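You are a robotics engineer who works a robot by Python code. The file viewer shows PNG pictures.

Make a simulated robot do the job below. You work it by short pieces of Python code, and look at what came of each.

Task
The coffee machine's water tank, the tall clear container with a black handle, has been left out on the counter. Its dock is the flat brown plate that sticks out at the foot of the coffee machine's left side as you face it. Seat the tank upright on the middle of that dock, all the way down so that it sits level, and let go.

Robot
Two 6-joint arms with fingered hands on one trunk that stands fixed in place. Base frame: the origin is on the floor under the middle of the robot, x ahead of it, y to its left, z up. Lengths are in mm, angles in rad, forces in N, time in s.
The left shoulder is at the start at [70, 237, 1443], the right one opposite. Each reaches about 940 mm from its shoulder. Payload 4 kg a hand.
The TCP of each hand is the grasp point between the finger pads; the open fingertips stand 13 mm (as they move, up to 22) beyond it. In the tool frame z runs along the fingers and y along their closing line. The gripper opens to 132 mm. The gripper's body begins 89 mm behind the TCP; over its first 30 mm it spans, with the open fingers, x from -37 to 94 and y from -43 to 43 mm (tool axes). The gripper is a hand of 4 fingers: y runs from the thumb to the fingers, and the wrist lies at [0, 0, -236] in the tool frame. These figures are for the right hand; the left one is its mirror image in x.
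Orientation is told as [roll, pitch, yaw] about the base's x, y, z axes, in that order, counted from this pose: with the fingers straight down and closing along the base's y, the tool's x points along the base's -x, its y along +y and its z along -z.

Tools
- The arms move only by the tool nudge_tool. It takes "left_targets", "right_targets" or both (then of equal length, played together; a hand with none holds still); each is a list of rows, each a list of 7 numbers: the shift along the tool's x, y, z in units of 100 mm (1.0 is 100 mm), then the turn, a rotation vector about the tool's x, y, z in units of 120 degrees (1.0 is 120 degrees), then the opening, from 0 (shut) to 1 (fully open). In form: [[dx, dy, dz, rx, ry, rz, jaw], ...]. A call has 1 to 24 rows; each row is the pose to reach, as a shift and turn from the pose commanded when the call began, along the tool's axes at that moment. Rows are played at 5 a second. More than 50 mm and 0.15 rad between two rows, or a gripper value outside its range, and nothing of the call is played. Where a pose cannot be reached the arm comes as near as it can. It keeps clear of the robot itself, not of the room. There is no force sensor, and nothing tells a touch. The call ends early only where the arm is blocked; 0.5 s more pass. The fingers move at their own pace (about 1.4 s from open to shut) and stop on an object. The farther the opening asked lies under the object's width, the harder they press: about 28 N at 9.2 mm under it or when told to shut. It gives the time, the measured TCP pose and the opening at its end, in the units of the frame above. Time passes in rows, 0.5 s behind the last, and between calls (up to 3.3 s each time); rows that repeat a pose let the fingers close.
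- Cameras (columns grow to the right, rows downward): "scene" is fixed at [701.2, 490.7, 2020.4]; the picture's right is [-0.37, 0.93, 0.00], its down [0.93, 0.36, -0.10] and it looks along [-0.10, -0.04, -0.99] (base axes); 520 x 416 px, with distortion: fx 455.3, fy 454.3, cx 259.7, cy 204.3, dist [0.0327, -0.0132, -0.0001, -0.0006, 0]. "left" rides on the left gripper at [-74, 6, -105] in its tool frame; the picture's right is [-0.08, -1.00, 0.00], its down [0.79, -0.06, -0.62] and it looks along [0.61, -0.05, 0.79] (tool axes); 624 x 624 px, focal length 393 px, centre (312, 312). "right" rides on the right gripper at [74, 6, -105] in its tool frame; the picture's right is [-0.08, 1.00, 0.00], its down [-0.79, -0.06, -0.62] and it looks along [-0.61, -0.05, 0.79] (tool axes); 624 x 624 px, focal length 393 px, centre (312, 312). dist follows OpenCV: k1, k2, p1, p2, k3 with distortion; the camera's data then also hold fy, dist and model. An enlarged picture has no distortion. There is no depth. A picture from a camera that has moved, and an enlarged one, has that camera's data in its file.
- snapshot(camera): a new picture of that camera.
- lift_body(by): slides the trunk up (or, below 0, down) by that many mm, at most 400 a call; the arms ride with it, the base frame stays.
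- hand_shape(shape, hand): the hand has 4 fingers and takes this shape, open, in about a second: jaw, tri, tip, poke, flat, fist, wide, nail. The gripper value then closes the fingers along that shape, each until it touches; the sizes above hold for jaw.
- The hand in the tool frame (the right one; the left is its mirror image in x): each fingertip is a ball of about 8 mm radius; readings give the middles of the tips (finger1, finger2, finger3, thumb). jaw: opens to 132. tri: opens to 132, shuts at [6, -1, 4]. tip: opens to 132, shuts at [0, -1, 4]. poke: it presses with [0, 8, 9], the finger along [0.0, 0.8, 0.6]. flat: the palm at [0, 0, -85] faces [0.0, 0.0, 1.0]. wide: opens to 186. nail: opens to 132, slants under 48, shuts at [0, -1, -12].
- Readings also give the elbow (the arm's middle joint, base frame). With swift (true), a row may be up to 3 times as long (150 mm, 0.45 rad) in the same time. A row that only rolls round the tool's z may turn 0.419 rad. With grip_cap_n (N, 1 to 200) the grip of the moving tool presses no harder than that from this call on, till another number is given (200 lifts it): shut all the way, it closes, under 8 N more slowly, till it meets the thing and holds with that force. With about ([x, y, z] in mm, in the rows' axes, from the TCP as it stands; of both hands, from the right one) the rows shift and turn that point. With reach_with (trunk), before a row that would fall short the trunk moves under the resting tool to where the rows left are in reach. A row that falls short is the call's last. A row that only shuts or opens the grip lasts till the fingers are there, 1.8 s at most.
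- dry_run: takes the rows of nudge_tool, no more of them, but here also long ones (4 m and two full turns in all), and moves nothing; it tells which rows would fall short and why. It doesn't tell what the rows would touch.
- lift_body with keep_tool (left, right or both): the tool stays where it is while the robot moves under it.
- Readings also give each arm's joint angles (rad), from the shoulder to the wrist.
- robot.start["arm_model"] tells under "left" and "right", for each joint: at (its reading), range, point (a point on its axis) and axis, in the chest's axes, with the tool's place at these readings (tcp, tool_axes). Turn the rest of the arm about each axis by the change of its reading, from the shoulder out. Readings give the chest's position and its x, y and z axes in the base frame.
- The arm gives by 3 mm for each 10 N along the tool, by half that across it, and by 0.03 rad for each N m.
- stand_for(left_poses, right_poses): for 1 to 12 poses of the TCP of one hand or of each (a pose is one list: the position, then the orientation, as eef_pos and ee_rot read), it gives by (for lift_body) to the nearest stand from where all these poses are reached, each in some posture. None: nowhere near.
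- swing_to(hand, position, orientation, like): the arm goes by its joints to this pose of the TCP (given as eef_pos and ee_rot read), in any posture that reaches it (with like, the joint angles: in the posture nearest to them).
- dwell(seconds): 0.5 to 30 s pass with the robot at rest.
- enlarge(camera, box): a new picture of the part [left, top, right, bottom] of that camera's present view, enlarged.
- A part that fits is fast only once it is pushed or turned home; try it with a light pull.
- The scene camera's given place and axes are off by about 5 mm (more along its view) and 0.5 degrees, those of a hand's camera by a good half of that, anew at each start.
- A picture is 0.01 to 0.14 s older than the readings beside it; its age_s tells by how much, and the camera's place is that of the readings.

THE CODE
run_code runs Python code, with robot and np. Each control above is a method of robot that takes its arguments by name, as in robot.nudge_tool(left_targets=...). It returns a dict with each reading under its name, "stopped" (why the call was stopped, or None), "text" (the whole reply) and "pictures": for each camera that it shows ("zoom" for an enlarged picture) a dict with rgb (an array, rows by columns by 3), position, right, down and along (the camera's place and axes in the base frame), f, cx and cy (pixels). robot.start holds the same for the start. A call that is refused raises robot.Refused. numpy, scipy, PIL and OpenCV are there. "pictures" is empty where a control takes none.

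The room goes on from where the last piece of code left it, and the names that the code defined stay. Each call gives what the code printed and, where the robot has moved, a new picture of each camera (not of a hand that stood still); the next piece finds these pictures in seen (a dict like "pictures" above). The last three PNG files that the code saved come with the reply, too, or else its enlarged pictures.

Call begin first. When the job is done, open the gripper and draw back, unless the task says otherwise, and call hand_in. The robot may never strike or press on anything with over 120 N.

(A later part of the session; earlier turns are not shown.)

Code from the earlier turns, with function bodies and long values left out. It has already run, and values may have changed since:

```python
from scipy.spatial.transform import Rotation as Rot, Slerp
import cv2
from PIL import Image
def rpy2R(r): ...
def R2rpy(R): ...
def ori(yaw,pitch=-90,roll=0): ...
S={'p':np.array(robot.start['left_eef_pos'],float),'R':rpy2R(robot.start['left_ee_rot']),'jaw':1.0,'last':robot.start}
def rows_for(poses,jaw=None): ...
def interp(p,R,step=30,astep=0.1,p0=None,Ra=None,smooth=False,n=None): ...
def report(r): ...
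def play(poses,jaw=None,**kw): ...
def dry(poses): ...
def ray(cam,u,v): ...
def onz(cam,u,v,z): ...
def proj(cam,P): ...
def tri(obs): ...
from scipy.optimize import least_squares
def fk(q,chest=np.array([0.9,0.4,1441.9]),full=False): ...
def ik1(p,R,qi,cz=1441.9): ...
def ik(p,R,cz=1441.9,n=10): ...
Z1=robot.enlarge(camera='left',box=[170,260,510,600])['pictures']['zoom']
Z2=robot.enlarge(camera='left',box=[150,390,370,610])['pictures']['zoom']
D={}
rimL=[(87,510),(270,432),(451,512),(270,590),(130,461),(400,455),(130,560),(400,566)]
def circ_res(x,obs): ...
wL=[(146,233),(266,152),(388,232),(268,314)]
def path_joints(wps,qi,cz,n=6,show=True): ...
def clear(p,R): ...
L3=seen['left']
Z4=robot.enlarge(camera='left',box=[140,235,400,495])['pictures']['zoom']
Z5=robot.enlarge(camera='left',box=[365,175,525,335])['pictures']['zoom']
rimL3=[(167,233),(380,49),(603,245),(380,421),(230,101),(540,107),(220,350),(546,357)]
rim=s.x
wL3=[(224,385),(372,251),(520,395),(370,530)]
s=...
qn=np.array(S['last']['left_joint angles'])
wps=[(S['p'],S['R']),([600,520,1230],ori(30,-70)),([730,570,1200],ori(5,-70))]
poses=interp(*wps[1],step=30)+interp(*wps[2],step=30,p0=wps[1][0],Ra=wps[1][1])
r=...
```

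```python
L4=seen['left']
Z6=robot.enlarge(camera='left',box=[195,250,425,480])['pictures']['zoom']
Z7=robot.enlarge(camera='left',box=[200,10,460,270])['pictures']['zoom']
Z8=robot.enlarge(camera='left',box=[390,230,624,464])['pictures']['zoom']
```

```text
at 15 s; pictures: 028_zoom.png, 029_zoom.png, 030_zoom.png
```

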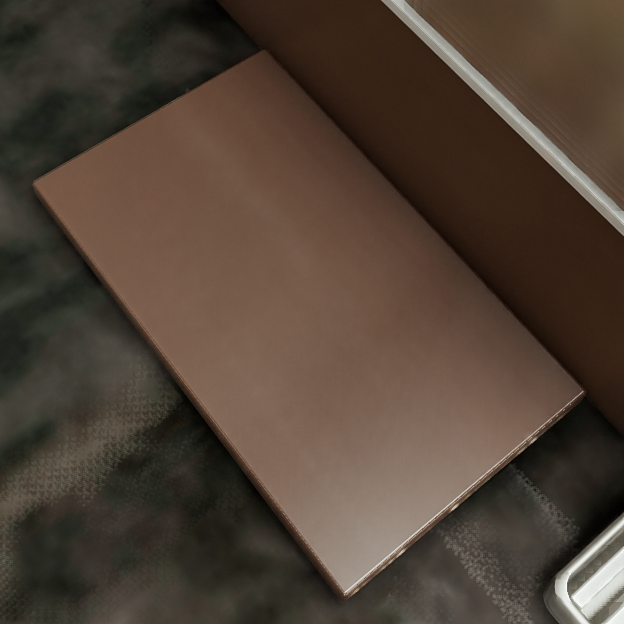

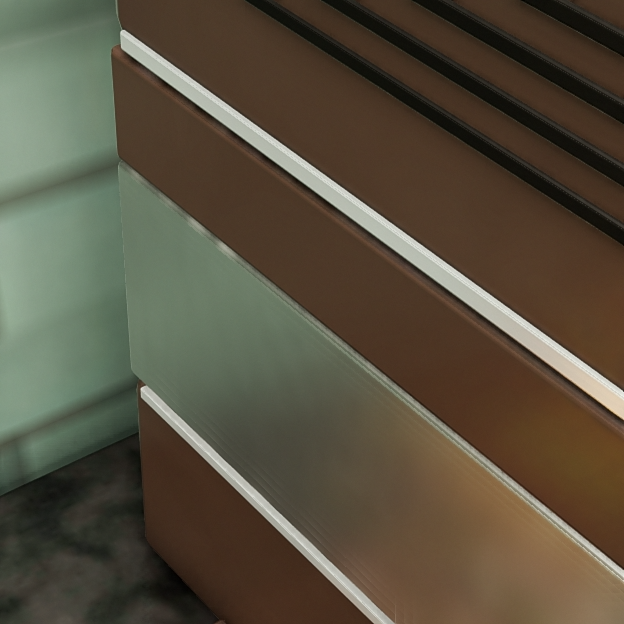

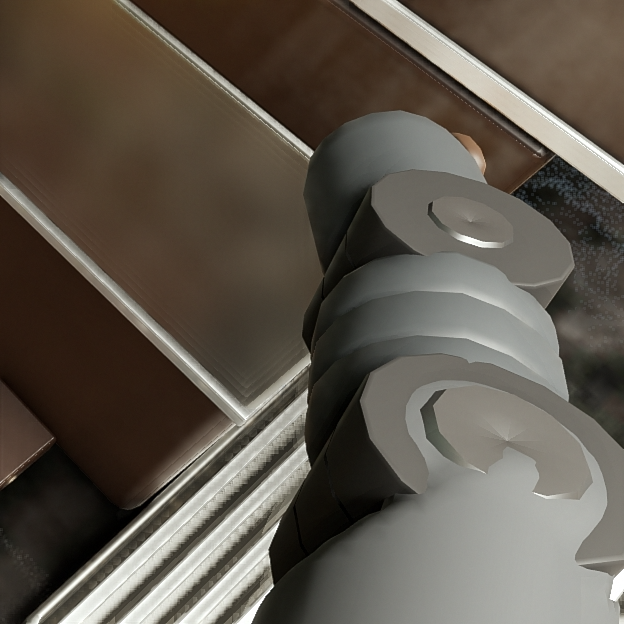

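```python
obs={'FI':[(Z5,446,535),(Z2,166,206),(Z6,585,392)],'FO':[(Z5,82,487),(Z2,400,154),(Z6,344,596)],'BO':[(Z5,87,80),(Z2,540,355),(Z6,33,183)],'BI':[(Z5,384,119),(Z2,345,389),(Z6,266,50)]}
for n,o in obs.items():
    D[n],e=tri(o);print(n,D[n],np.round(e,1),'on898',[onz(*x,898)[:2].round(1) for x in o])
C=np.mean(list(D.values()),0)
u=(D['BI']-D['FI']+D['BO']-D['FO']);u[2]=0;u/=np.linalg.norm(u);nn=np.array([-u[1],u[0],0])
print('C',C,'az',np.degrees(np.arctan2(u[1],u[0])))
def loc(P): d=np.array(P)-C; return np.array([d@u,d@nn,d[2]])
for n in D: print(n,loc(D[n]))
P,e=tri([(L3,485,124),(Z7,141,390)]);print('low trim rear end',loc(P),e)
P,e=tri([(L3,594,219),(L4,596,288)]);print('?',loc(P),e)
P,e=tri([(Z2,58,381),(Z8,246,420)]);print('low trim front',loc(P),e)
Image.fromarray(cv2.resize(L3['rgb'][0:330,440:624],None,fx=3,fy=3,interpolation=cv2.INTER_CUBIC)).save('l3crop.png')
```

```text
FI [824.036 445.51  894.528] [0.9 0.9 0.5] on898 [array([819.6, 444.7]), array([819.8, 444.5]), array([822.8, 447.1])]
FO [732.979 536.018 894.555] [1.1 1.6 1.1] on898 [array([729.3, 534.4]), array([730.1, 533.5]), array([732.3, 537.4])]
BO [887.381 690.279 894.426] [1.3 1.2 1.2] on898 [array([882. , 686.4]), array([882.7, 686.7]), array([885.4, 690.5])]
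BI [978.275 599.915 894.306] [1.3 1.1 0.3] on898 [array([972.4, 596.6]), array([971.4, 598.5]), array([975.8, 599.7])]
C [855.668 567.931 894.454] az 45.00220988779929
FI [-108.934  -64.193    0.074]
FO [-109.317   64.193    0.101]
BO [108.94   64.084  -0.028]
BI [109.31  -64.084  -0.148]
low trim rear end [192.269 -70.657  94.994] [0.5201798842747882, 0.5201798842744202]
? [-150.549  -77.767  221.02 ] [15.224015088496492, 15.224015088496433]
low trim front [-150.207  -68.009  102.047] [0.0062157008346288125, 0.006215700834626502]
at 15 s; pictures: l3crop.png
```

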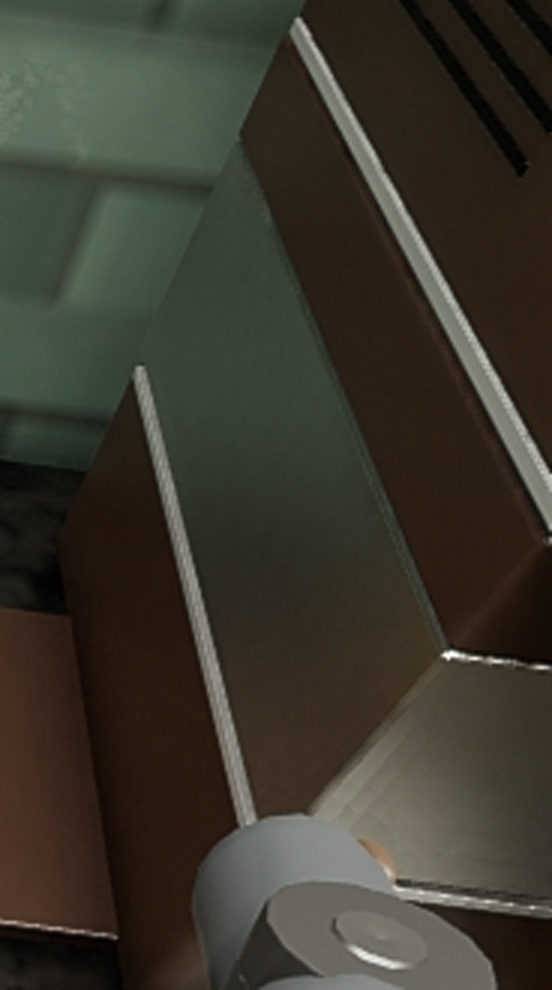

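```python
T=np.array([528.,475.5]);al=75
dz=np.array([np.cos(np.radians(al)),np.sin(np.radians(al)),0])
pre=np.r_[T,0]-dz*85
wps=[(S['p'],S['R']),([600,520,1240],ori(30,-72)),([520,450,1260],ori(55,-80)),([pre[0],pre[1],1270],ori(al,-90))]
Q,E=path_joints(wps,np.array(S['last']['left_joint angles']),1444)
poses=[]
for (pa,Ra),(pb,Rb) in zip(wps[:-1],wps[1:]): poses+=interp(pb,Rb,p0=pa,Ra=Ra,step=30)
r=dry(poses)
if 'fall short' not in r['text']: r=play(poses)
```

```text
maxerr 0.0 margins [1.115 0.085 0.227 1.159 0.616 0.341] min|q5| 0.61 max step [0.078 0.146 0.125 0.197 0.128 0.262] end [ 0.125 -0.317  0.     2.042 -1.704 -1.212  2.528] elbow [ 144.  125. 1110.]
left hand would fall short: row 13, 14 (row 13: the arm would meet the robot's body; short by 13.0 mm and 0.087 rad; the last pose is in reach with the trunk moved by -350.0 mm; with reach_with the robot looks for a place from which the rows are in reach)
left fingertips at the last pose, as now bent (base frame): [[436.0, 417.0, 1293.0], [436.0, 417.0, 1270.0], [436.0, 417.0, 1247.0], [580.0, 377.0, 1270.0]]
at 15 s; pictures: scene
```

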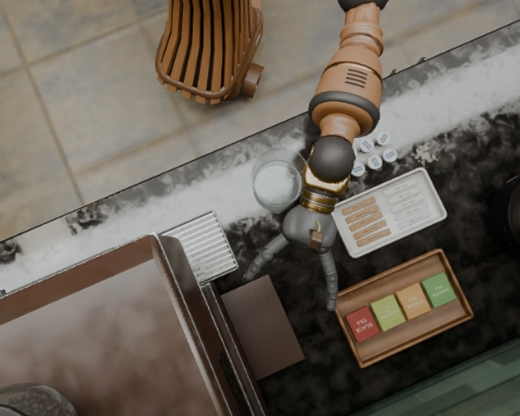

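```python
wps=[(S['p'],S['R']),([680,570,1230],ori(15,-90))]
Q,E=path_joints(wps,np.array(S['last']['left_joint angles']),1444)
poses=interp(*wps[1],step=30)
r=dry(poses)
if 'fall short' not in r['text']: r=play(poses)
def overlay_hand(name,zc=0,R_=59):
    sc=robot.snapshot(camera='scene')['pictures']['scene']
    p=np.array(S['last']['left_eef_pos']);R=rpy2R(S['last']['left_ee_rot'])
    c=proj(sc,p+R@[0,0,-45])[0]
    z=robot.enlarge(camera='scene',box=[int(c[0]-85),int(c[1]-68),int(c[0]+85),int(c[1]+68)])['pictures']['zoom']
    # rectify into the tool's y-z plane
    ys=np.linspace(-130,130,780);zs=np.linspace(70,-170,720)
    Y,Zz=np.meshgrid(-ys,zs)
    P=p+np.c_[np.zeros(Y.size),Y.ravel(),Zz.ravel()]@R.T
    uv=proj(z,P).astype(np.float32)
    im=cv2.remap(z['rgb'],uv[:,0].reshape(Y.shape),uv[:,1].reshape(Y.shape),cv2.INTER_CUBIC)
    im=np.ascontiguousarray((255*(im/255.)**0.7).astype(np.uint8))
    f=lambda y,zz:(int((130-y)*3),int((70-zz)*3))
    cv2.circle(im,f(0,zc),int(R_*3),(255,0,0),1);cv2.drawMarker(im,f(0,0),(255,0,0))
    for t in S['last']['left_fingertips']: cv2.circle(im,f(t[1],t[2]),24,(0,255,0),1)
    Image.fromarray(im).save(name)
overlay_hand('jaw.png')
r=robot.hand_shape(shape='wide',hand='left');report(r);print(r['left_fingertips'])
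overlay_hand('wide.png')
r=play([(S['p'],S['R'])]*3,jaw=0.63);print(r['left_fingertips'])
overlay_hand('wide63.png')
```

```text
maxerr 0.0 margins [1.183 1.247 0.837 2.171 1.5   0.147] min|q5| 0.34 max step [0.055 0.016 0.044 0.267 0.067 0.265] end [ 0.031  0.877  0.     1.676 -0.419 -0.357  2.855] elbow [ 109.  512. 1216.]
every row is in reach
left fingertips at the last pose, as now bent (base frame): [[666.0, 642.0, 1253.0], [666.0, 642.0, 1230.0], [666.0, 642.0, 1207.0], [704.0, 497.0, 1230.0]]
t 16.6 stopped None pos [ 681.5  570.9 1229.5] err [ 1.5  0.9 -0.5] rot err(deg, base) [-0.103  0.002 -0.218] gap 131.7
   joints [0.031, 0.88, 0.0, 1.677, -0.414, -0.358, 2.855] elbow [106.7, 512.8, 1218.1] chest [0.9, 0.1, 1443.5]
t 17.5 stopped None pos [ 681.2  571.  1229.7] err [ 1.2  1.  -0.3] rot err(deg, base) [-0.16  -0.011  0.069] gap 185.1
   joints [0.031, 0.88, 0.0, 1.677, -0.414, -0.358, 2.855] elbow [110.3, 513.8, 1213.6] chest [0.5, -0.0, 1443.5]
[[-23.1, 101.2, -11.9], [0.2, 100.9, -12.8], [22.8, 101.1, -11.7], [-0.1, -101.1, -14.8]]
t 19.6 stopped None pos [ 681.3  571.  1229.7] err [ 1.3  1.  -0.3] rot err(deg, base) [-0.16  -0.002 -0.103] gap 117.4
   joints [0.031, 0.88, 0.0, 1.677, -0.414, -0.358, 2.855] elbow [110.3, 513.8, 1213.6] chest [0.6, -0.0, 1443.5]
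[[-23.1, 66.6, 5.1], [0.2, 65.6, 5.1], [23.6, 65.5, 4.4], [0.5, -68.5, 3.7]]
at 20 s; pictures: scene, left, jaw.png, wide.png, wide63.png
```

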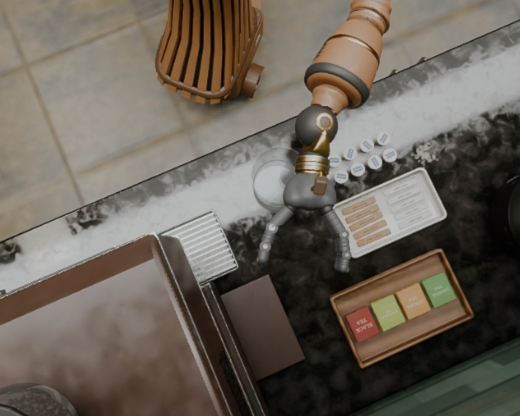

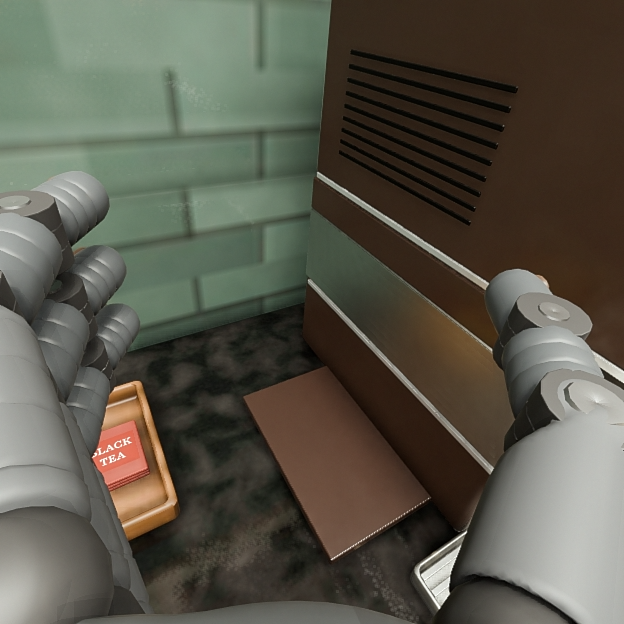

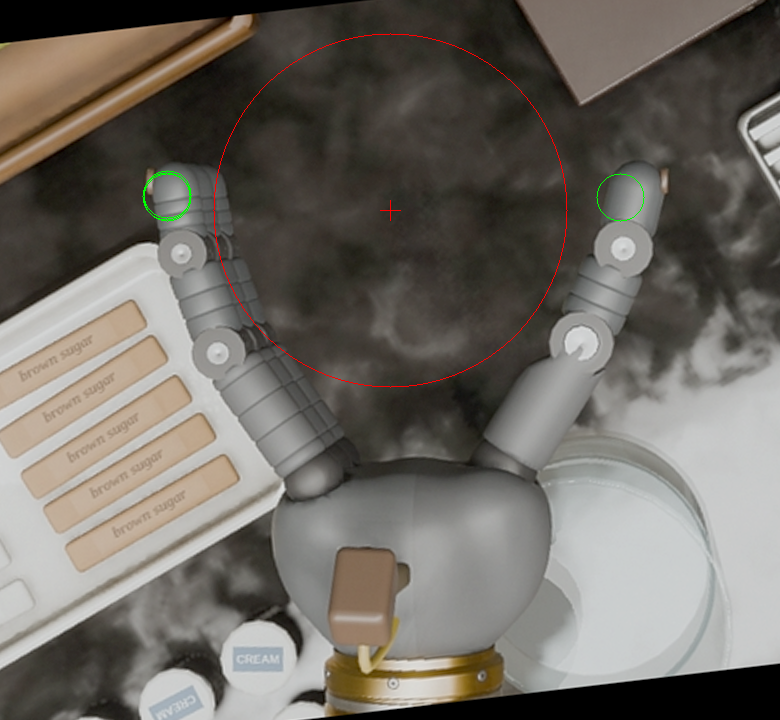

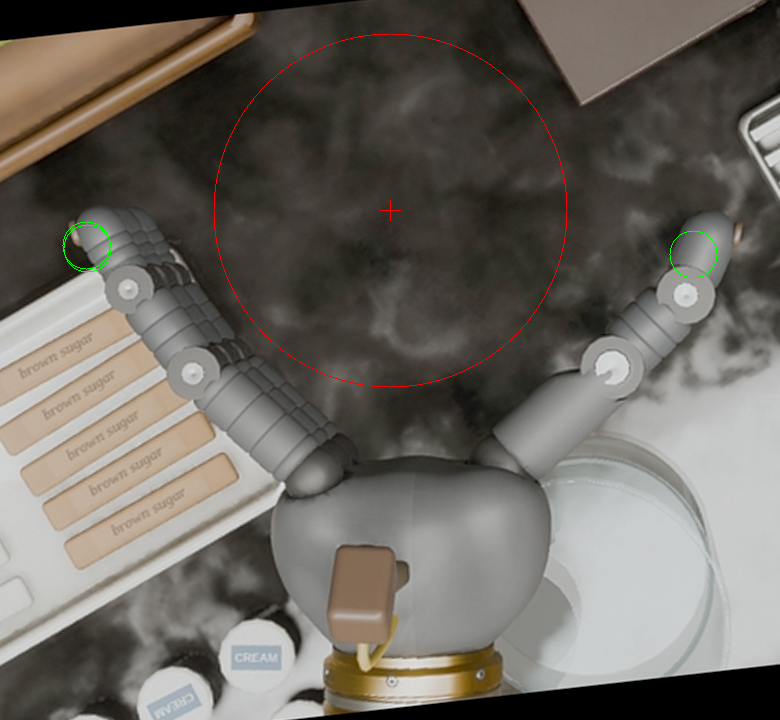

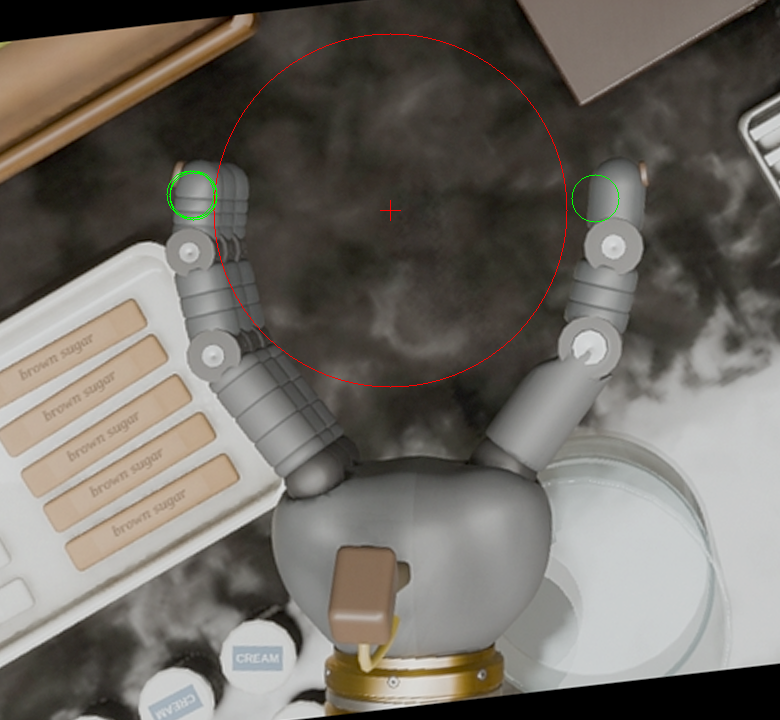

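```python
L5=seen['left']
Z9=robot.enlarge(camera='left',box=[230,355,440,565])['pictures']['zoom']
pre=np.r_[T,0]-dz*40
wps=[(S['p'],S['R']),([600,530,1250],ori(35,-80)),([540,470,1260],ori(60,-85)),([pre[0],pre[1],1260],ori(al,-90))]
Q,E=path_joints(wps,np.array(S['last']['left_joint angles']),1444)
poses=[]
for (pa,Ra),(pb,Rb) in zip(wps[:-1],wps[1:]): poses+=interp(pb,Rb,p0=pa,Ra=Ra,step=30)
r=dry(poses)
if 'fall short' not in r['text']: r=play(poses,jaw=0.92)
```

```text
maxerr 0.0 margins [1.107 0.283 0.354 1.333 0.703 0.163] min|q5| 0.49 max step [0.027 0.121 0.08  0.135 0.132 0.067] end [ 0.151 -0.118  0.     2.008 -1.529 -1.304  2.532] elbow [ 155.  195. 1097.]
every row is in reach
left fingertips at the last pose, as now bent (base frame): [[455.0, 458.0, 1283.0], [455.0, 458.0, 1260.0], [455.0, 458.0, 1237.0], [584.0, 423.0, 1260.0]]
t 22.5 stopped None pos [ 518.   434.5 1260.5] err [ 0.353 -2.363  0.5  ] rot err(deg, base) [ 0.001  0.012 -0.458] gap 171.2
   joints [0.15, -0.119, 0.0, 2.014, -1.525, -1.3, 2.527] elbow [151.3, 194.1, 1096.1] chest [0.6, -0.1, 1442.4]
at 22 s; pictures: scene, left, 044_zoom.png
```

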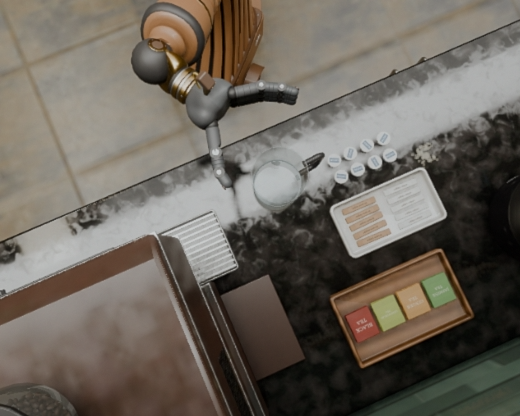

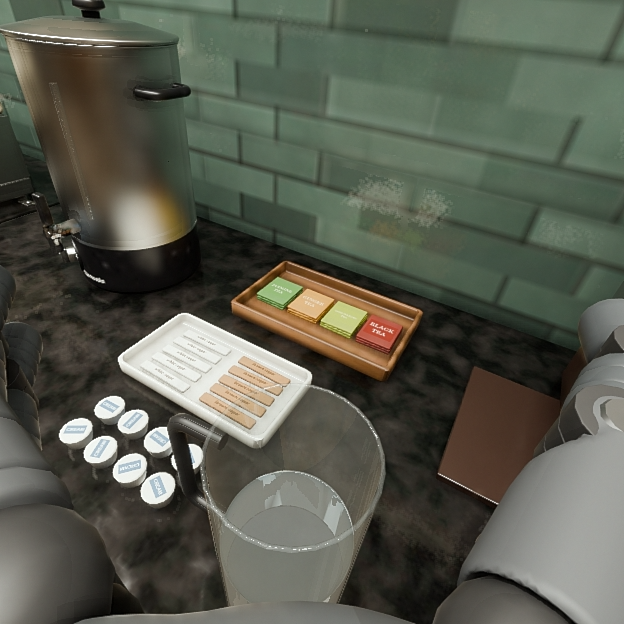

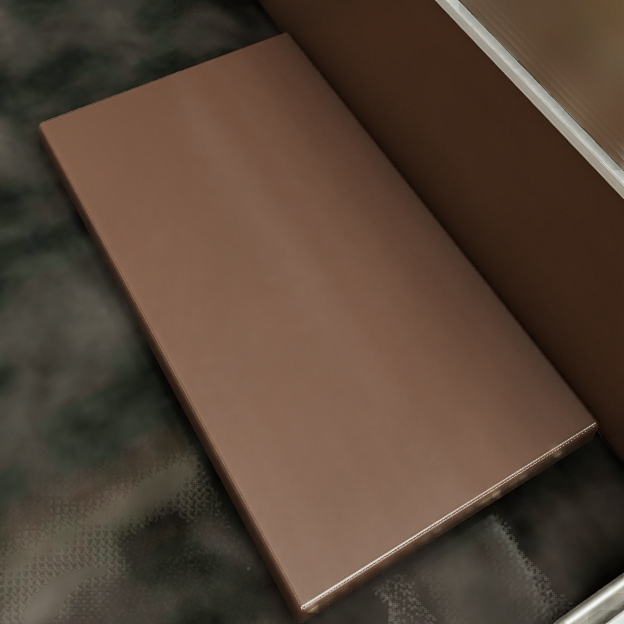

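```python
L6=seen['left']
Z10=robot.enlarge(camera='left',box=[160,360,400,600])['pictures']['zoom']
r=robot.lift_body(by=-100);S['p']=S['p']+[0,0,-100];report(r);print(r['right_eef_pos'])
L7=robot.snapshot(camera='left')['pictures']['left']
Z11=robot.enlarge(camera='left',box=[130,215,470,555])['pictures']['zoom']
```

```text
t 24.3 stopped None pos [ 517.4  435.5 1162. ] err [-0.247 -1.363  2.   ] rot err(deg, base) [-0.03  -0.098  0.057] gap 171.2
   joints [0.155, -0.119, 0.0, 2.011, -1.527, -1.304, 2.527] elbow [155.6, 195.2, 995.2] chest [-1.0, 1.4, 1343.0]
[698.4, -236.3, 1012.5]
at 24 s; pictures: scene, right, left, 048_zoom.png, 051_zoom.png
```

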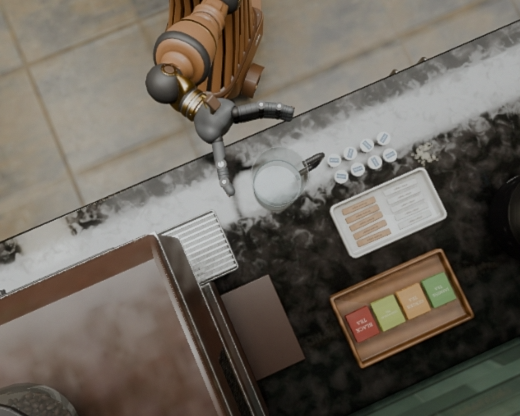

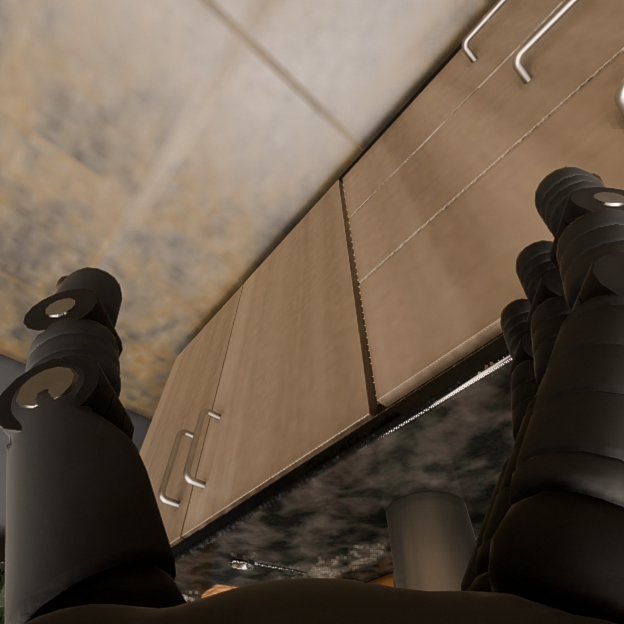

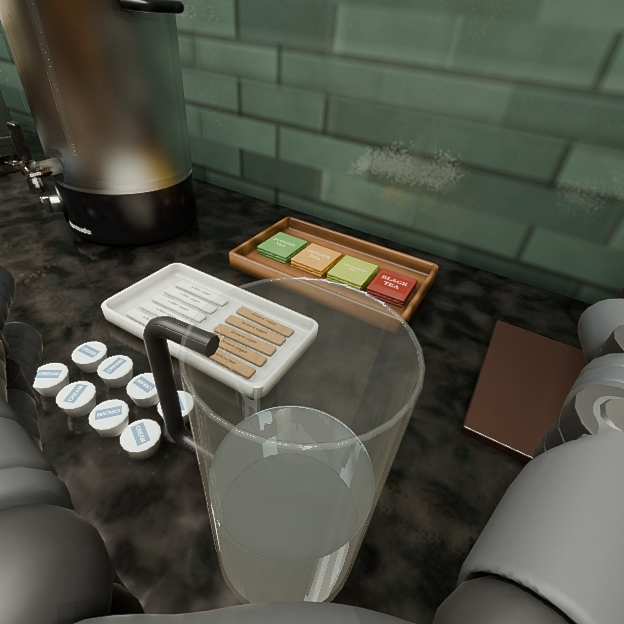

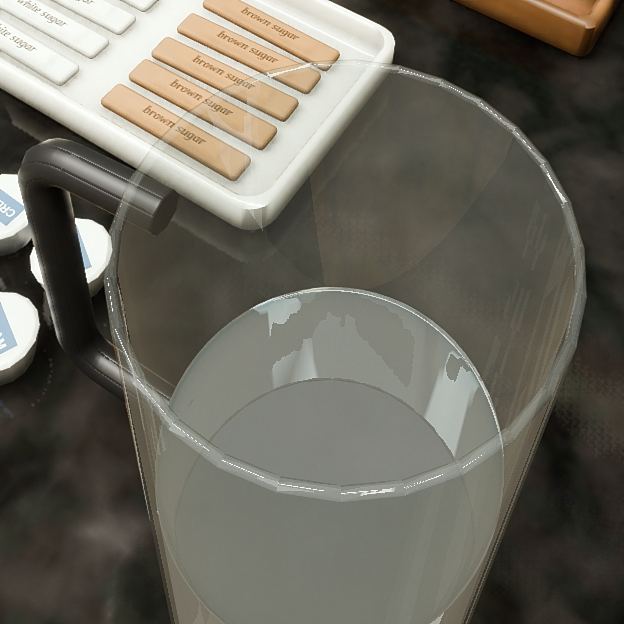

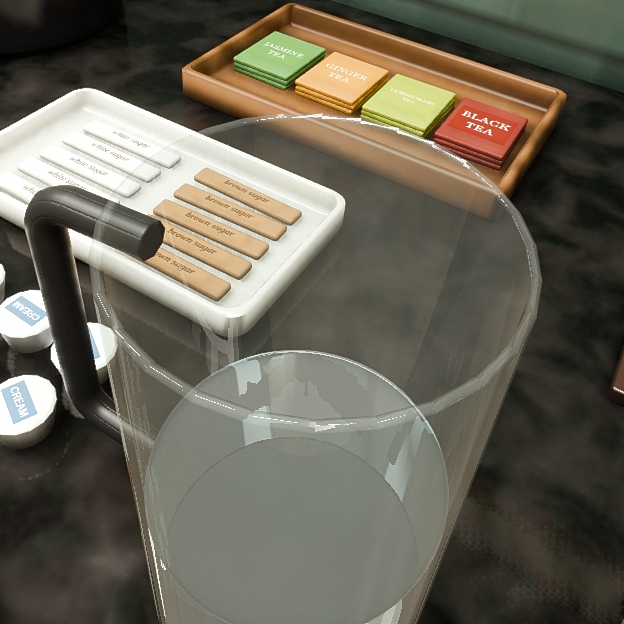

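```python
obs['FI'].append((Z9,597,424));obs['FO'].append((Z9,300,608));obs['BO'].append((Z9,39,124));obs['BI'].append((Z9,287,33))
rimobs=[(Z1,[(87,510),(270,432),(451,512),(270,590)]),(Z4,rimL3[:4]),(Z10,[(104,290),(350,61),(587,285),(345,501)]),(Z11,[(91,262),(300,114),(542,275),(315,433)])]
watobs=[(Z1,wL),(Z4,wL3),(Z10,[(335,288),(504,465),(158,475)]),(Z11,[(295,350),(449,490),(146,495)])]
def fix(cam,m):
    M=np.c_[cam['right'],cam['down'],cam['along']];U,_,V=np.linalg.svd(M);M=U@V
    M2=M@Rot.from_rotvec(m[3:6]).as_matrix()
    c=dict(cam);c['position']=np.array(cam['position'])+M@m[:3];c['right'],c['down'],c['along']=M2.T
    return c
def dockpts(d):
    u=np.array([np.cos(d[3]),np.sin(d[3]),0]);n=np.array([-u[1],u[0],0])
    return {k:d[:3]+u*a*d[4]+n*b*d[5] for k,(a,b) in {'FI':(-1,-1),'FO':(-1,1),'BO':(1,1),'BI':(1,-1)}.items()}
def res(x):
    m=x[:6];out=list(m[:3]/3)+list(m[3:]/0.005)
    P=dockpts(x[6:12])
    for k,o in obs.items():
        for cam,uu,vv in o:
            o_,d_=ray(fix(cam,m),uu,vv);out+=list(np.cross(P[k]-o_,d_)/0.8)
    out+=list(np.array(circ_res([x[12],x[13],x[14],x[15]],[(fix(c,m),p) for c,p in rimobs]))/0.7)
    out+=list(np.array(circ_res([x[12],x[13],x[16],x[17]],[(fix(c,m),p) for c,p in watobs]))/0.7)
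    return np.array(out)
s=least_squares(res,np.r_[np.zeros(6),C,np.pi/4,109,64,527,475,1105,59,985,56]);X=s.x;mount=X[:6]
sd=np.sqrt(np.diag(np.linalg.inv(s.jac.T@s.jac)))
print('mount',X[:3],np.degrees(X[3:6]),'\ndock',X[6:12],sd[6:12],'\ntank',X[12:],sd[12:],'rms',np.sqrt(np.mean(s.fun**2)))
for z in (880,885,890): print(z,np.hypot(*(onz(fix(Z1,mount),266,21,z)[:2]-X[12:14])),np.hypot(*(onz(fix(Z4,mount),355,593,z)[:2]-X[12:14])))
H,e=tri([(fix(Z11,mount),50,210),(fix(Z10,mount),48,168),(fix(Z4,mount),45,250),(fix(Z1,mount),545,365)]);print('handle corner',H,e,np.degrees(np.arctan2(H[1]-X[13],H[0]-X[12])),np.hypot(H[1]-X[13],H[0]-X[12]))
o_,d_=ray(fix(Z6,mount),345,604);print('dock foot',tri([(fix(Z5,mount),80,504),(fix(Z9,mount),298,621)]))
```

```text
mount [ 1.97  -0.48   2.533] [ 0.076 -0.083  0.287] 
dock [858.755 568.289 890.819   0.781 109.576  64.351] [0.802 0.306 0.909 0.002 0.368 0.249] 
tank [ 531.111  477.413 1101.396   60.089  980.043   56.326] [0.457 0.462 0.48  0.298 0.827 0.294] rms 0.6903353625151639
880 58.59328107303769 58.44492511717905
885 61.71009279353811 59.36600732946359
890 64.82699373699334 60.28709218956003
handle corner [ 453.962  541.723 1068.994] [0.9022731381493688, 1.8374369083710134, 1.7705556205184911, 1.5915251691820673] 140.1866455592869 100.43767227704832
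dock foot (array([735.971, 536.583, 880.47 ]), [0.7698776659178203, 0.7698776659177354])
at 24 s; pictures: none, as the robot has not moved
```

```python
T=X[12:14].copy();C=X[6:9].copy();u=np.array([np.cos(X[9]),np.sin(X[9]),0]);nn=np.array([-u[1],u[0],0])
pre=np.r_[T,0]-dz*40
r=play(interp([pre[0],pre[1],1200],ori(al),step=20))
r=robot.lift_body(by=-110);S['p']=S['p']+[0,0,-110];report(r);print(r['right_eef_pos'])
```

```text
t 25.3 stopped None pos [ 520.1  438.5 1200.7] err [-0.659 -0.276  0.7  ] rot err(deg, base) [-0.044 -0.011  0.057] gap 171.2
   joints [0.223, -0.117, 0.0, 2.058, -1.499, -1.321, 2.409] elbow [180.1, 196.3, 1003.7] chest [-0.6, 1.4, 1342.9]
t 27.2 stopped None pos [ 520.1  438.8 1092.2] err [-0.659  0.024  2.2  ] rot err(deg, base) [-0.05 -0.09  0.  ] gap 171.2
   joints [0.225, -0.117, 0.0, 2.059, -1.499, -1.319, 2.405] elbow [180.0, 194.9, 891.7] chest [-0.4, 0.1, 1232.5]
[700.0, -236.7, 902.3]
at 27 s; pictures: scene, right, left
```

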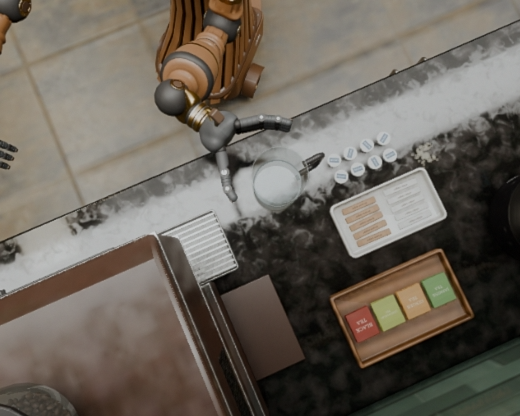

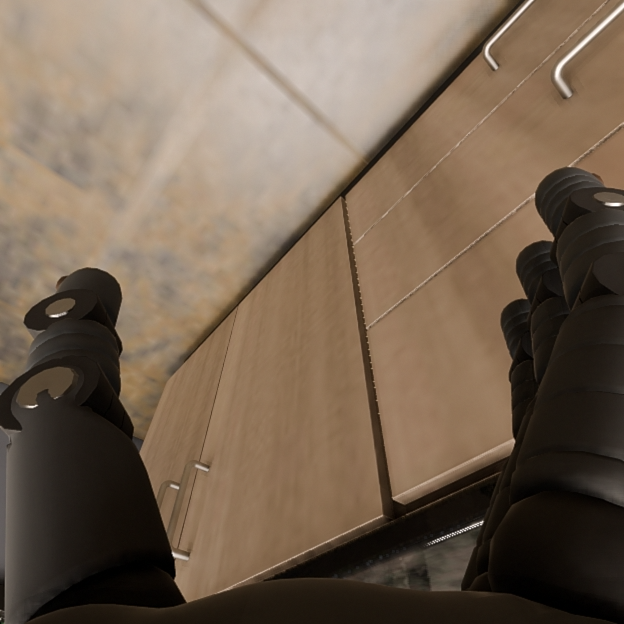

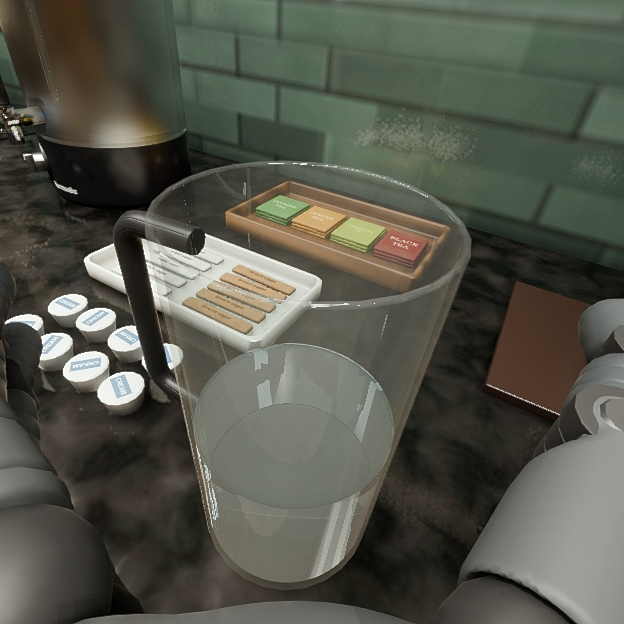

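```python
L8=seen['left']
def draw(cam,name,cyls=(),polys=(),scale=1.5,m=True):
    c=fix(cam,mount) if m else cam
    im=cv2.resize(cam['rgb'],None,fx=scale,fy=scale,interpolation=cv2.INTER_CUBIC)
    im=np.ascontiguousarray((255*(im/255.)**0.75).astype(np.uint8))
    th=np.linspace(0,2*np.pi,73)
    def dots(P,col):
        ok=(P-c['position'])@np.array(c['along'])>10
        for q in proj(c,P[ok])*scale:
            if np.abs(q).max()<5000: cv2.circle(im,(int(round(q[0])),int(round(q[1]))),1,col,-1)
    for (cx,cy,cz,rr,col) in cyls: dots(np.c_[cx+rr*np.cos(th),cy+rr*np.sin(th),np.full(73,cz)],col)
    for P,col in polys:
        for a_,b_ in zip(P,P[1:]+P[:1]): dots(np.linspace(a_,b_,20),col)
    Image.fromarray(im).save(name)
r=robot.lift_body(by=-90);S['p']=S['p']+[0,0,-90];report(r);print(r['right_eef_pos'])
L9=robot.snapshot(camera='left')['pictures']['left']
DP=list(dockpts(X[6:12]).values())
draw(L9,'ov.png',[(*T,1101.4,60,(255,0,0)),(*T,881,60,(255,0,0)),(*T,980,56.3,(0,255,0))],[(DP,(255,255,0))])
be=-12;db=np.array([np.cos(np.radians(be)),np.sin(np.radians(be)),0])
g=np.r_[T,1000]+5*dz;d_=np.r_[C[:2],1010]+5*db
wps=[(S['p'],S['R']),(g,ori(al)),(g+[0,0,50],ori(al)),([670,535,1055],ori(32)),(d_+nn*45+[0,0,40],ori(be)),(d_+[0,0,20],ori(be)),(d_,ori(be)),(d_-db*110,ori(be))]
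Q,E=path_joints(wps,np.array(S['last']['left_joint angles']),1143);print(Q[5::6])
r=dry(wps[1:])
```

```text
t 28.9 stopped None pos [ 519.2  439.2 1002.1] err [-1.559  0.424  2.1  ] rot err(deg, base) [-0.028 -0.099 -0.057] gap 171.2
   joints [0.22, -0.115, 0.0, 2.058, -1.497, -1.319, 2.412] elbow [179.6, 194.0, 802.7] chest [-0.4, 0.0, 1145.5]
[698.5, -235.9, 812.0]
   maxerr 0.0 margins [1.379 0.317 0.427 0.894 0.575 0.542] min|q5| 0.40 max step [0.254 0.123 0.392 0.599 0.229 0.638] end [ 0.513  0.87   0.     1.151  1.968 -0.574  0.415] elbow [211. 511. 958.]
[[ 0.25   0.071  0.     2.018 -1.338 -1.401  2.433]
 [ 0.341  0.076  0.     2.068 -1.309 -1.432  2.294]
 [ 0.276  0.727  0.     1.954 -0.296 -0.976  2.46 ]
 [ 0.952  0.702  0.     0.715  1.744 -0.753  0.296]
 [ 1.02   0.614  0.     0.596  1.735 -0.72   0.191]
 [ 1.018  0.605  0.     0.543  1.794 -0.722  0.108]
 [ 0.513  0.87   0.     1.151  1.968 -0.574  0.415]]
every row is in reach
left fingertips at the last pose, as now bent (base frame): [[767.0, 683.0, 1034.0], [767.0, 683.0, 1011.0], [767.0, 683.0, 988.0], [727.0, 499.0, 1011.0]]
at 29 s; pictures: scene, right, left, ov.png
```

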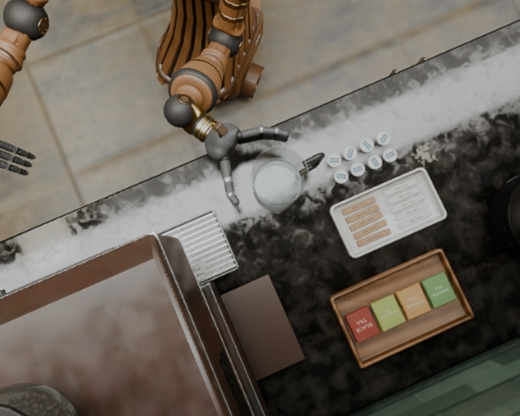

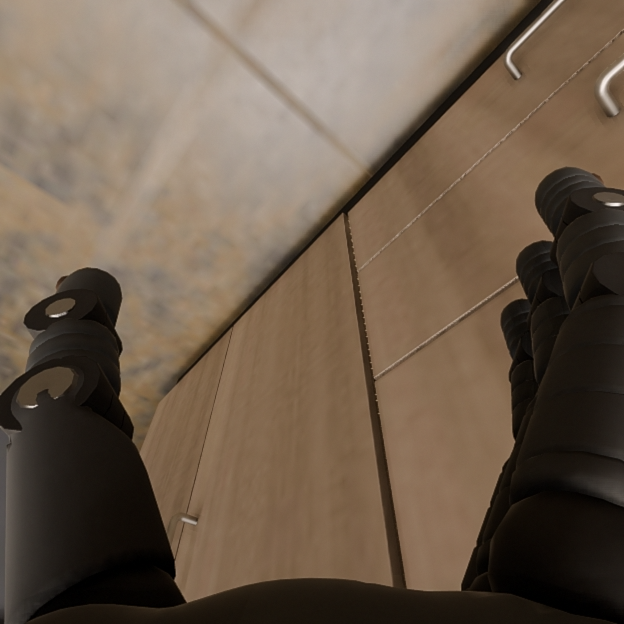

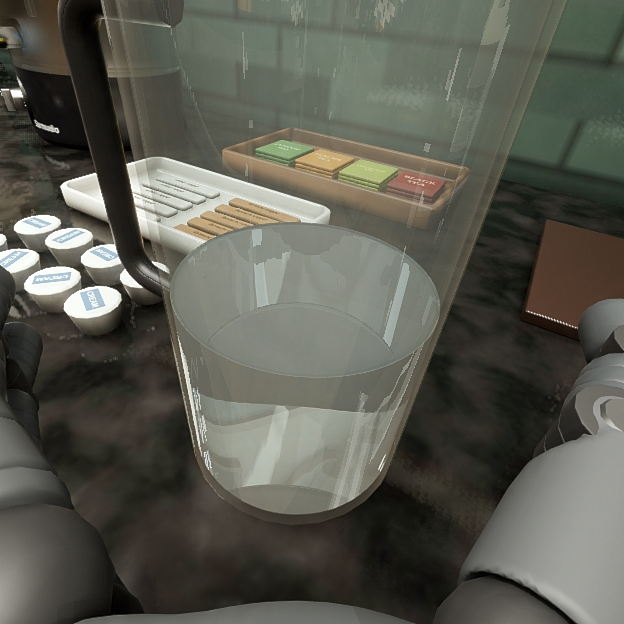

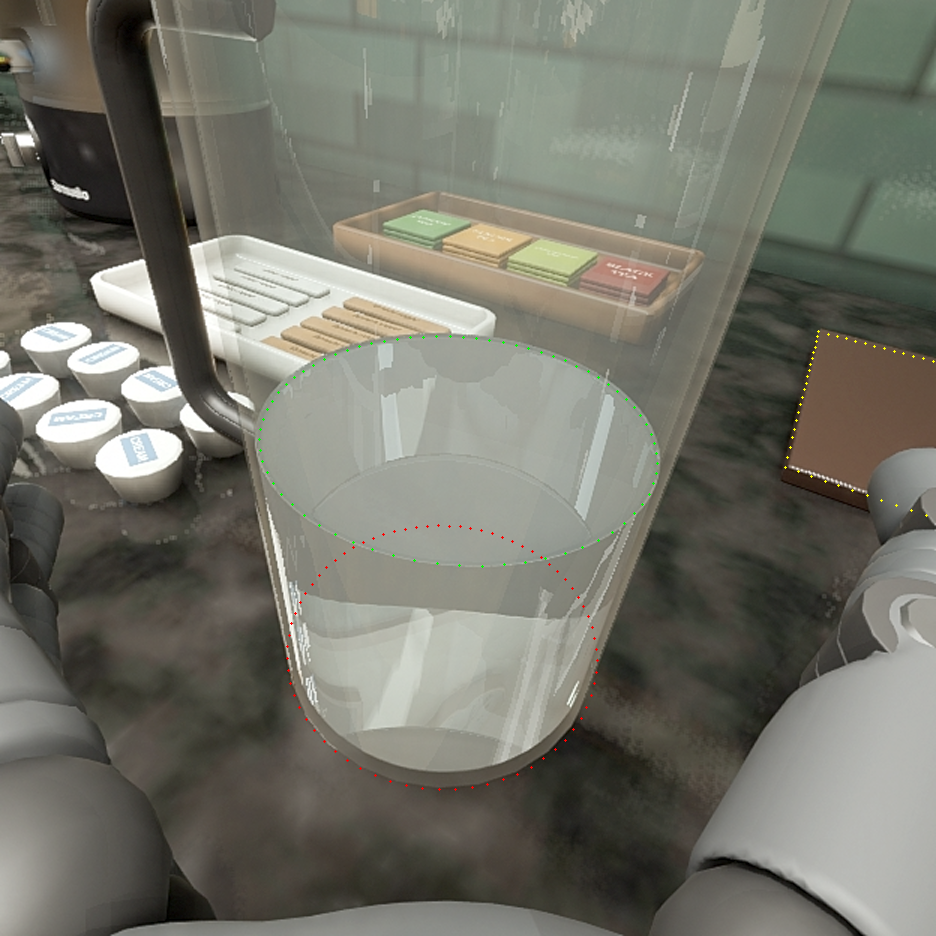

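```python
r=play(interp(g,ori(al),step=10,smooth=True))
r=play([(g,ori(al))]*4,jaw=[0.85,0.78,0.72,0.70]);print(r['left_fingertips'])
overlay_hand('pre.png',zc=-5,R_=60)
```

```text
t 30.6 stopped None pos [532.  481.4 999.1] err [-0.405 -0.843 -0.9  ] rot err(deg, base) [ 0.016  0.067 -0.057] gap 171.2
   joints [0.248, 0.072, 0.0, 2.021, -1.337, -1.401, 2.435] elbow [190.5, 262.9, 809.5] chest [0.1, 0.1, 1145.4]
t 33.3 stopped None pos [532.1 481.  999.1] err [-0.305 -1.243 -0.9  ] rot err(deg, base) [-0.027 -0.037 -0.057] gap 132.1
   joints [0.248, 0.07, 0.0, 2.021, -1.339, -1.401, 2.435] elbow [190.5, 262.9, 809.5] chest [0.0, -0.6, 1144.1]
[[-23.3, 71.9, 5.9], [-0.6, 72.1, 5.5], [23.5, 72.2, 6.7], [0.0, -73.7, 5.3]]
at 33 s; pictures: scene, left, pre.png
```

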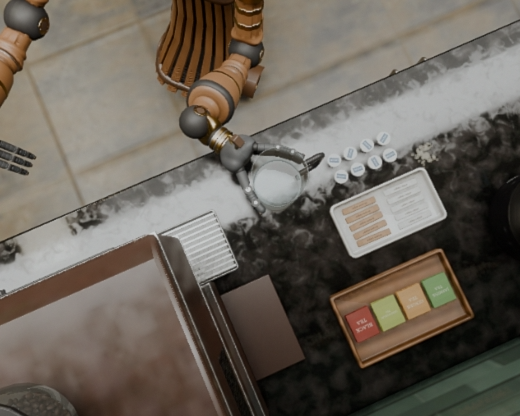

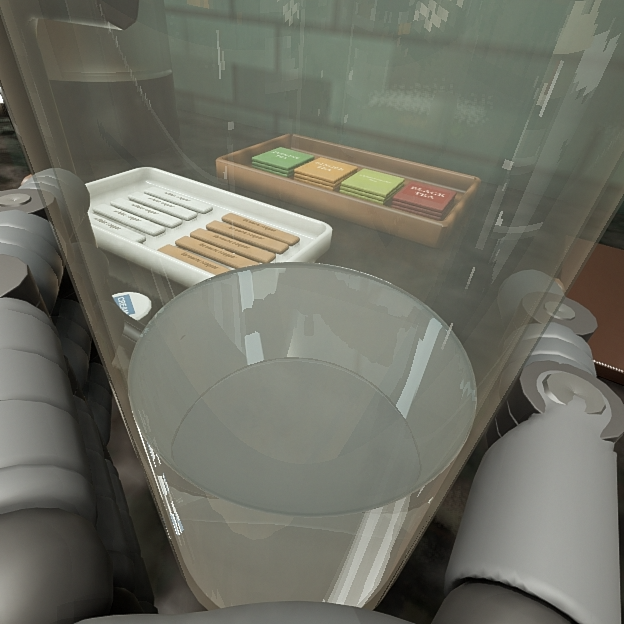

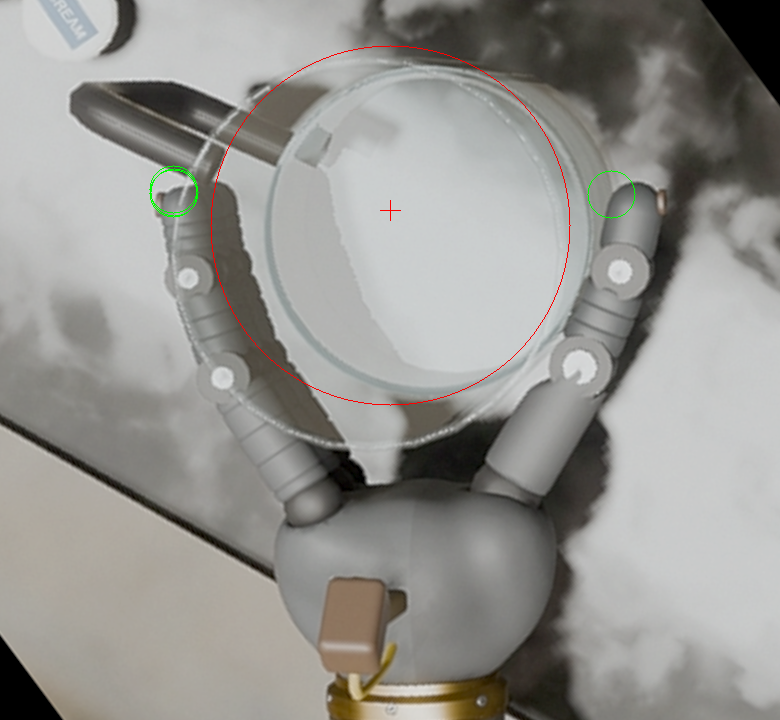

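```python
L10=seen['left']
r=play([(g,ori(al))]*5,jaw=[0.66,0.62,0.55,0.45,0.0]);print(r['left_fingertips'])
overlay_hand('grip.png',zc=-5,R_=60)
L11=robot.snapshot(camera='left')['pictures']['left']
draw(L11,'ov.png',[(*T,881,60,(255,0,0)),(*T,980,56.3,(0,255,0))])
```

```text
t 35.1 stopped None pos [532.6 481.3 999.9] err [ 0.195 -0.943 -0.1  ] rot err(deg, base) [-0.03  -0.034  0.   ] gap 120.3
   joints [0.25, 0.07, 0.0, 2.018, -1.339, -1.401, 2.435] elbow [188.2, 263.1, 808.0] chest [0.5, -0.5, 1144.1]
[[-23.1, 66.4, 6.7], [-0.6, 64.8, 7.0], [22.9, 64.7, 6.5], [0.2, -62.1, 6.4]]
at 35 s; pictures: scene, left, grip.png, ov.png
```

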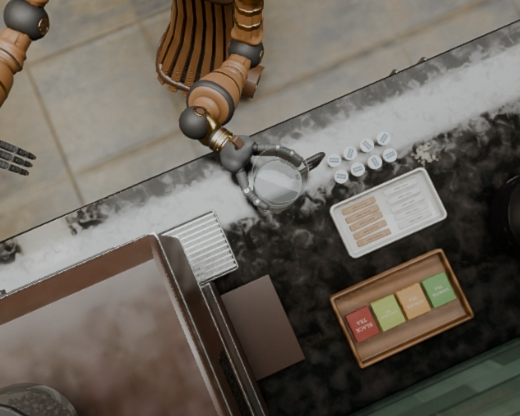

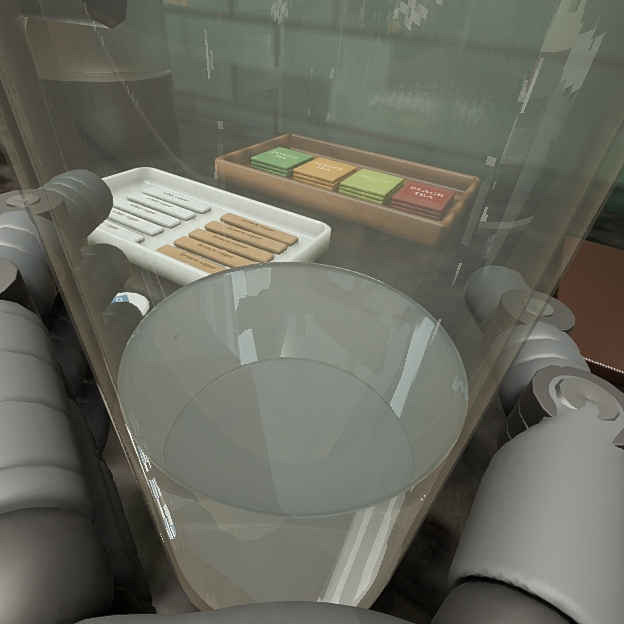

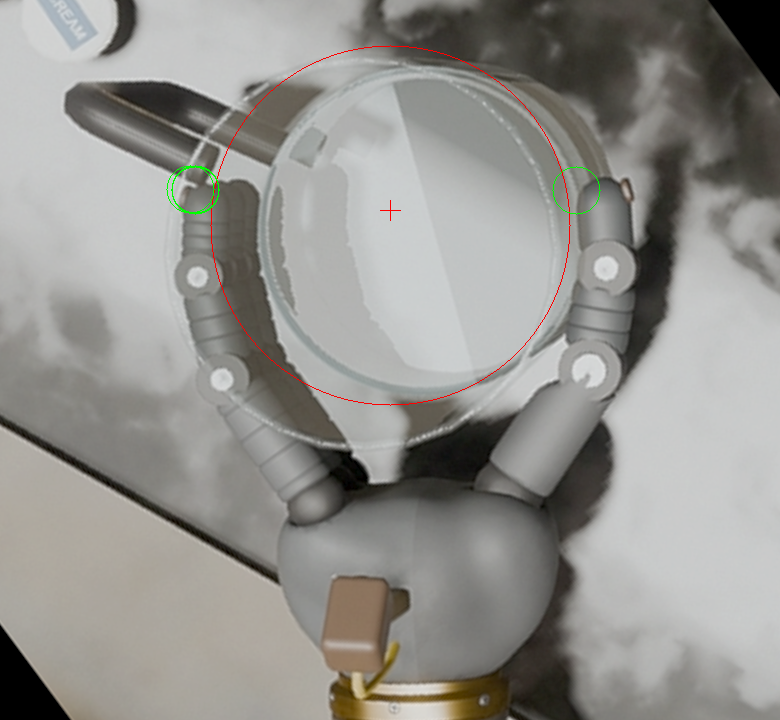

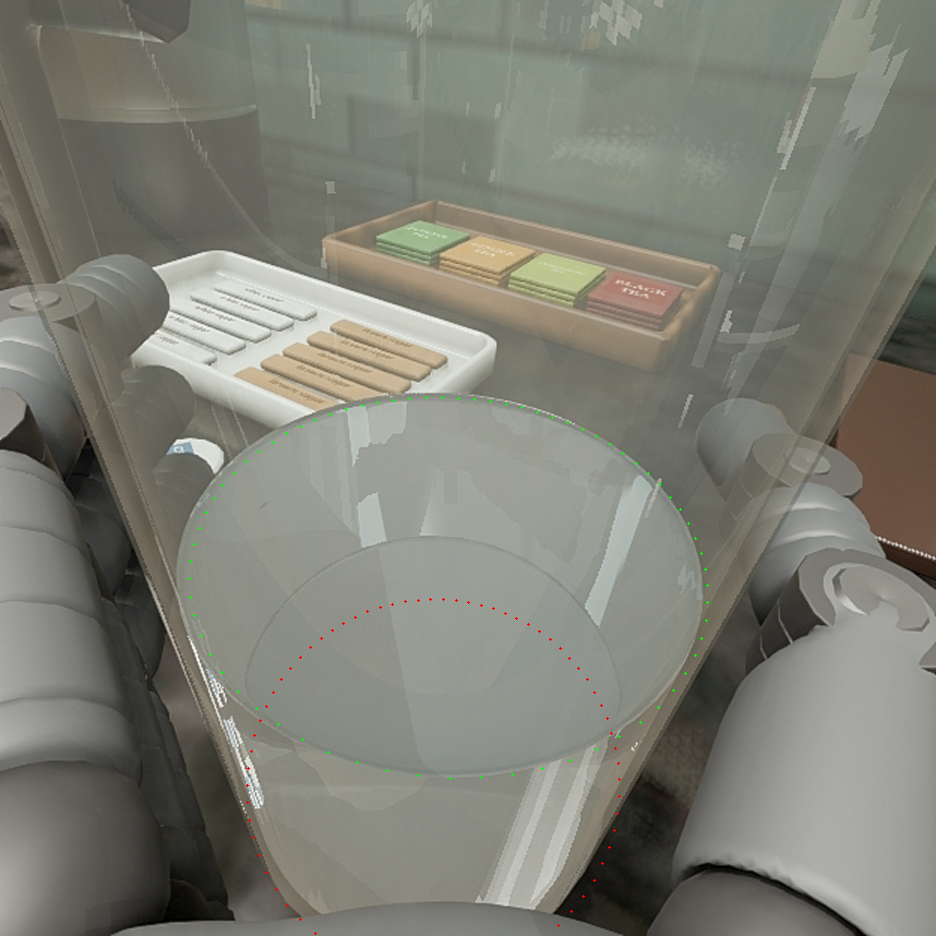

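```python
r=play(interp(g+[0,0,20],ori(al),n=8,smooth=True));print(r['left_fingertips'])
L12=robot.snapshot(camera='left')['pictures']['left']
im=np.dstack([cv2.cvtColor(L11['rgb'],cv2.COLOR_RGB2GRAY),cv2.cvtColor(L12['rgb'],cv2.COLOR_RGB2GRAY),cv2.cvtColor(L12['rgb'],cv2.COLOR_RGB2GRAY)])
Image.fromarray(cv2.resize(im,None,fx=1.5,fy=1.5)).save('cmp.png')
Zs=robot.enlarge(camera='scene',box=[240,135,335,220])['pictures']['zoom'];Image.fromarray(Zs['rgb']).save('s.png')
```

```text
t 37.2 stopped None pos [ 531.5  483.2 1020.6] err [-0.905  0.957  0.6  ] rot err(deg, base) [-0.16  -0.011  0.172] gap 118.2
   joints [0.283, 0.077, 0.0, 2.044, -1.323, -1.415, 2.379] elbow [199.9, 264.8, 811.4] chest [0.9, 1.5, 1144.3]
[[-22.8, 64.4, 6.4], [-0.6, 64.8, 7.0], [22.7, 63.2, 7.5], [0.0, -60.5, 6.0]]
at 37 s; pictures: scene, left, cmp.png, s.png
```

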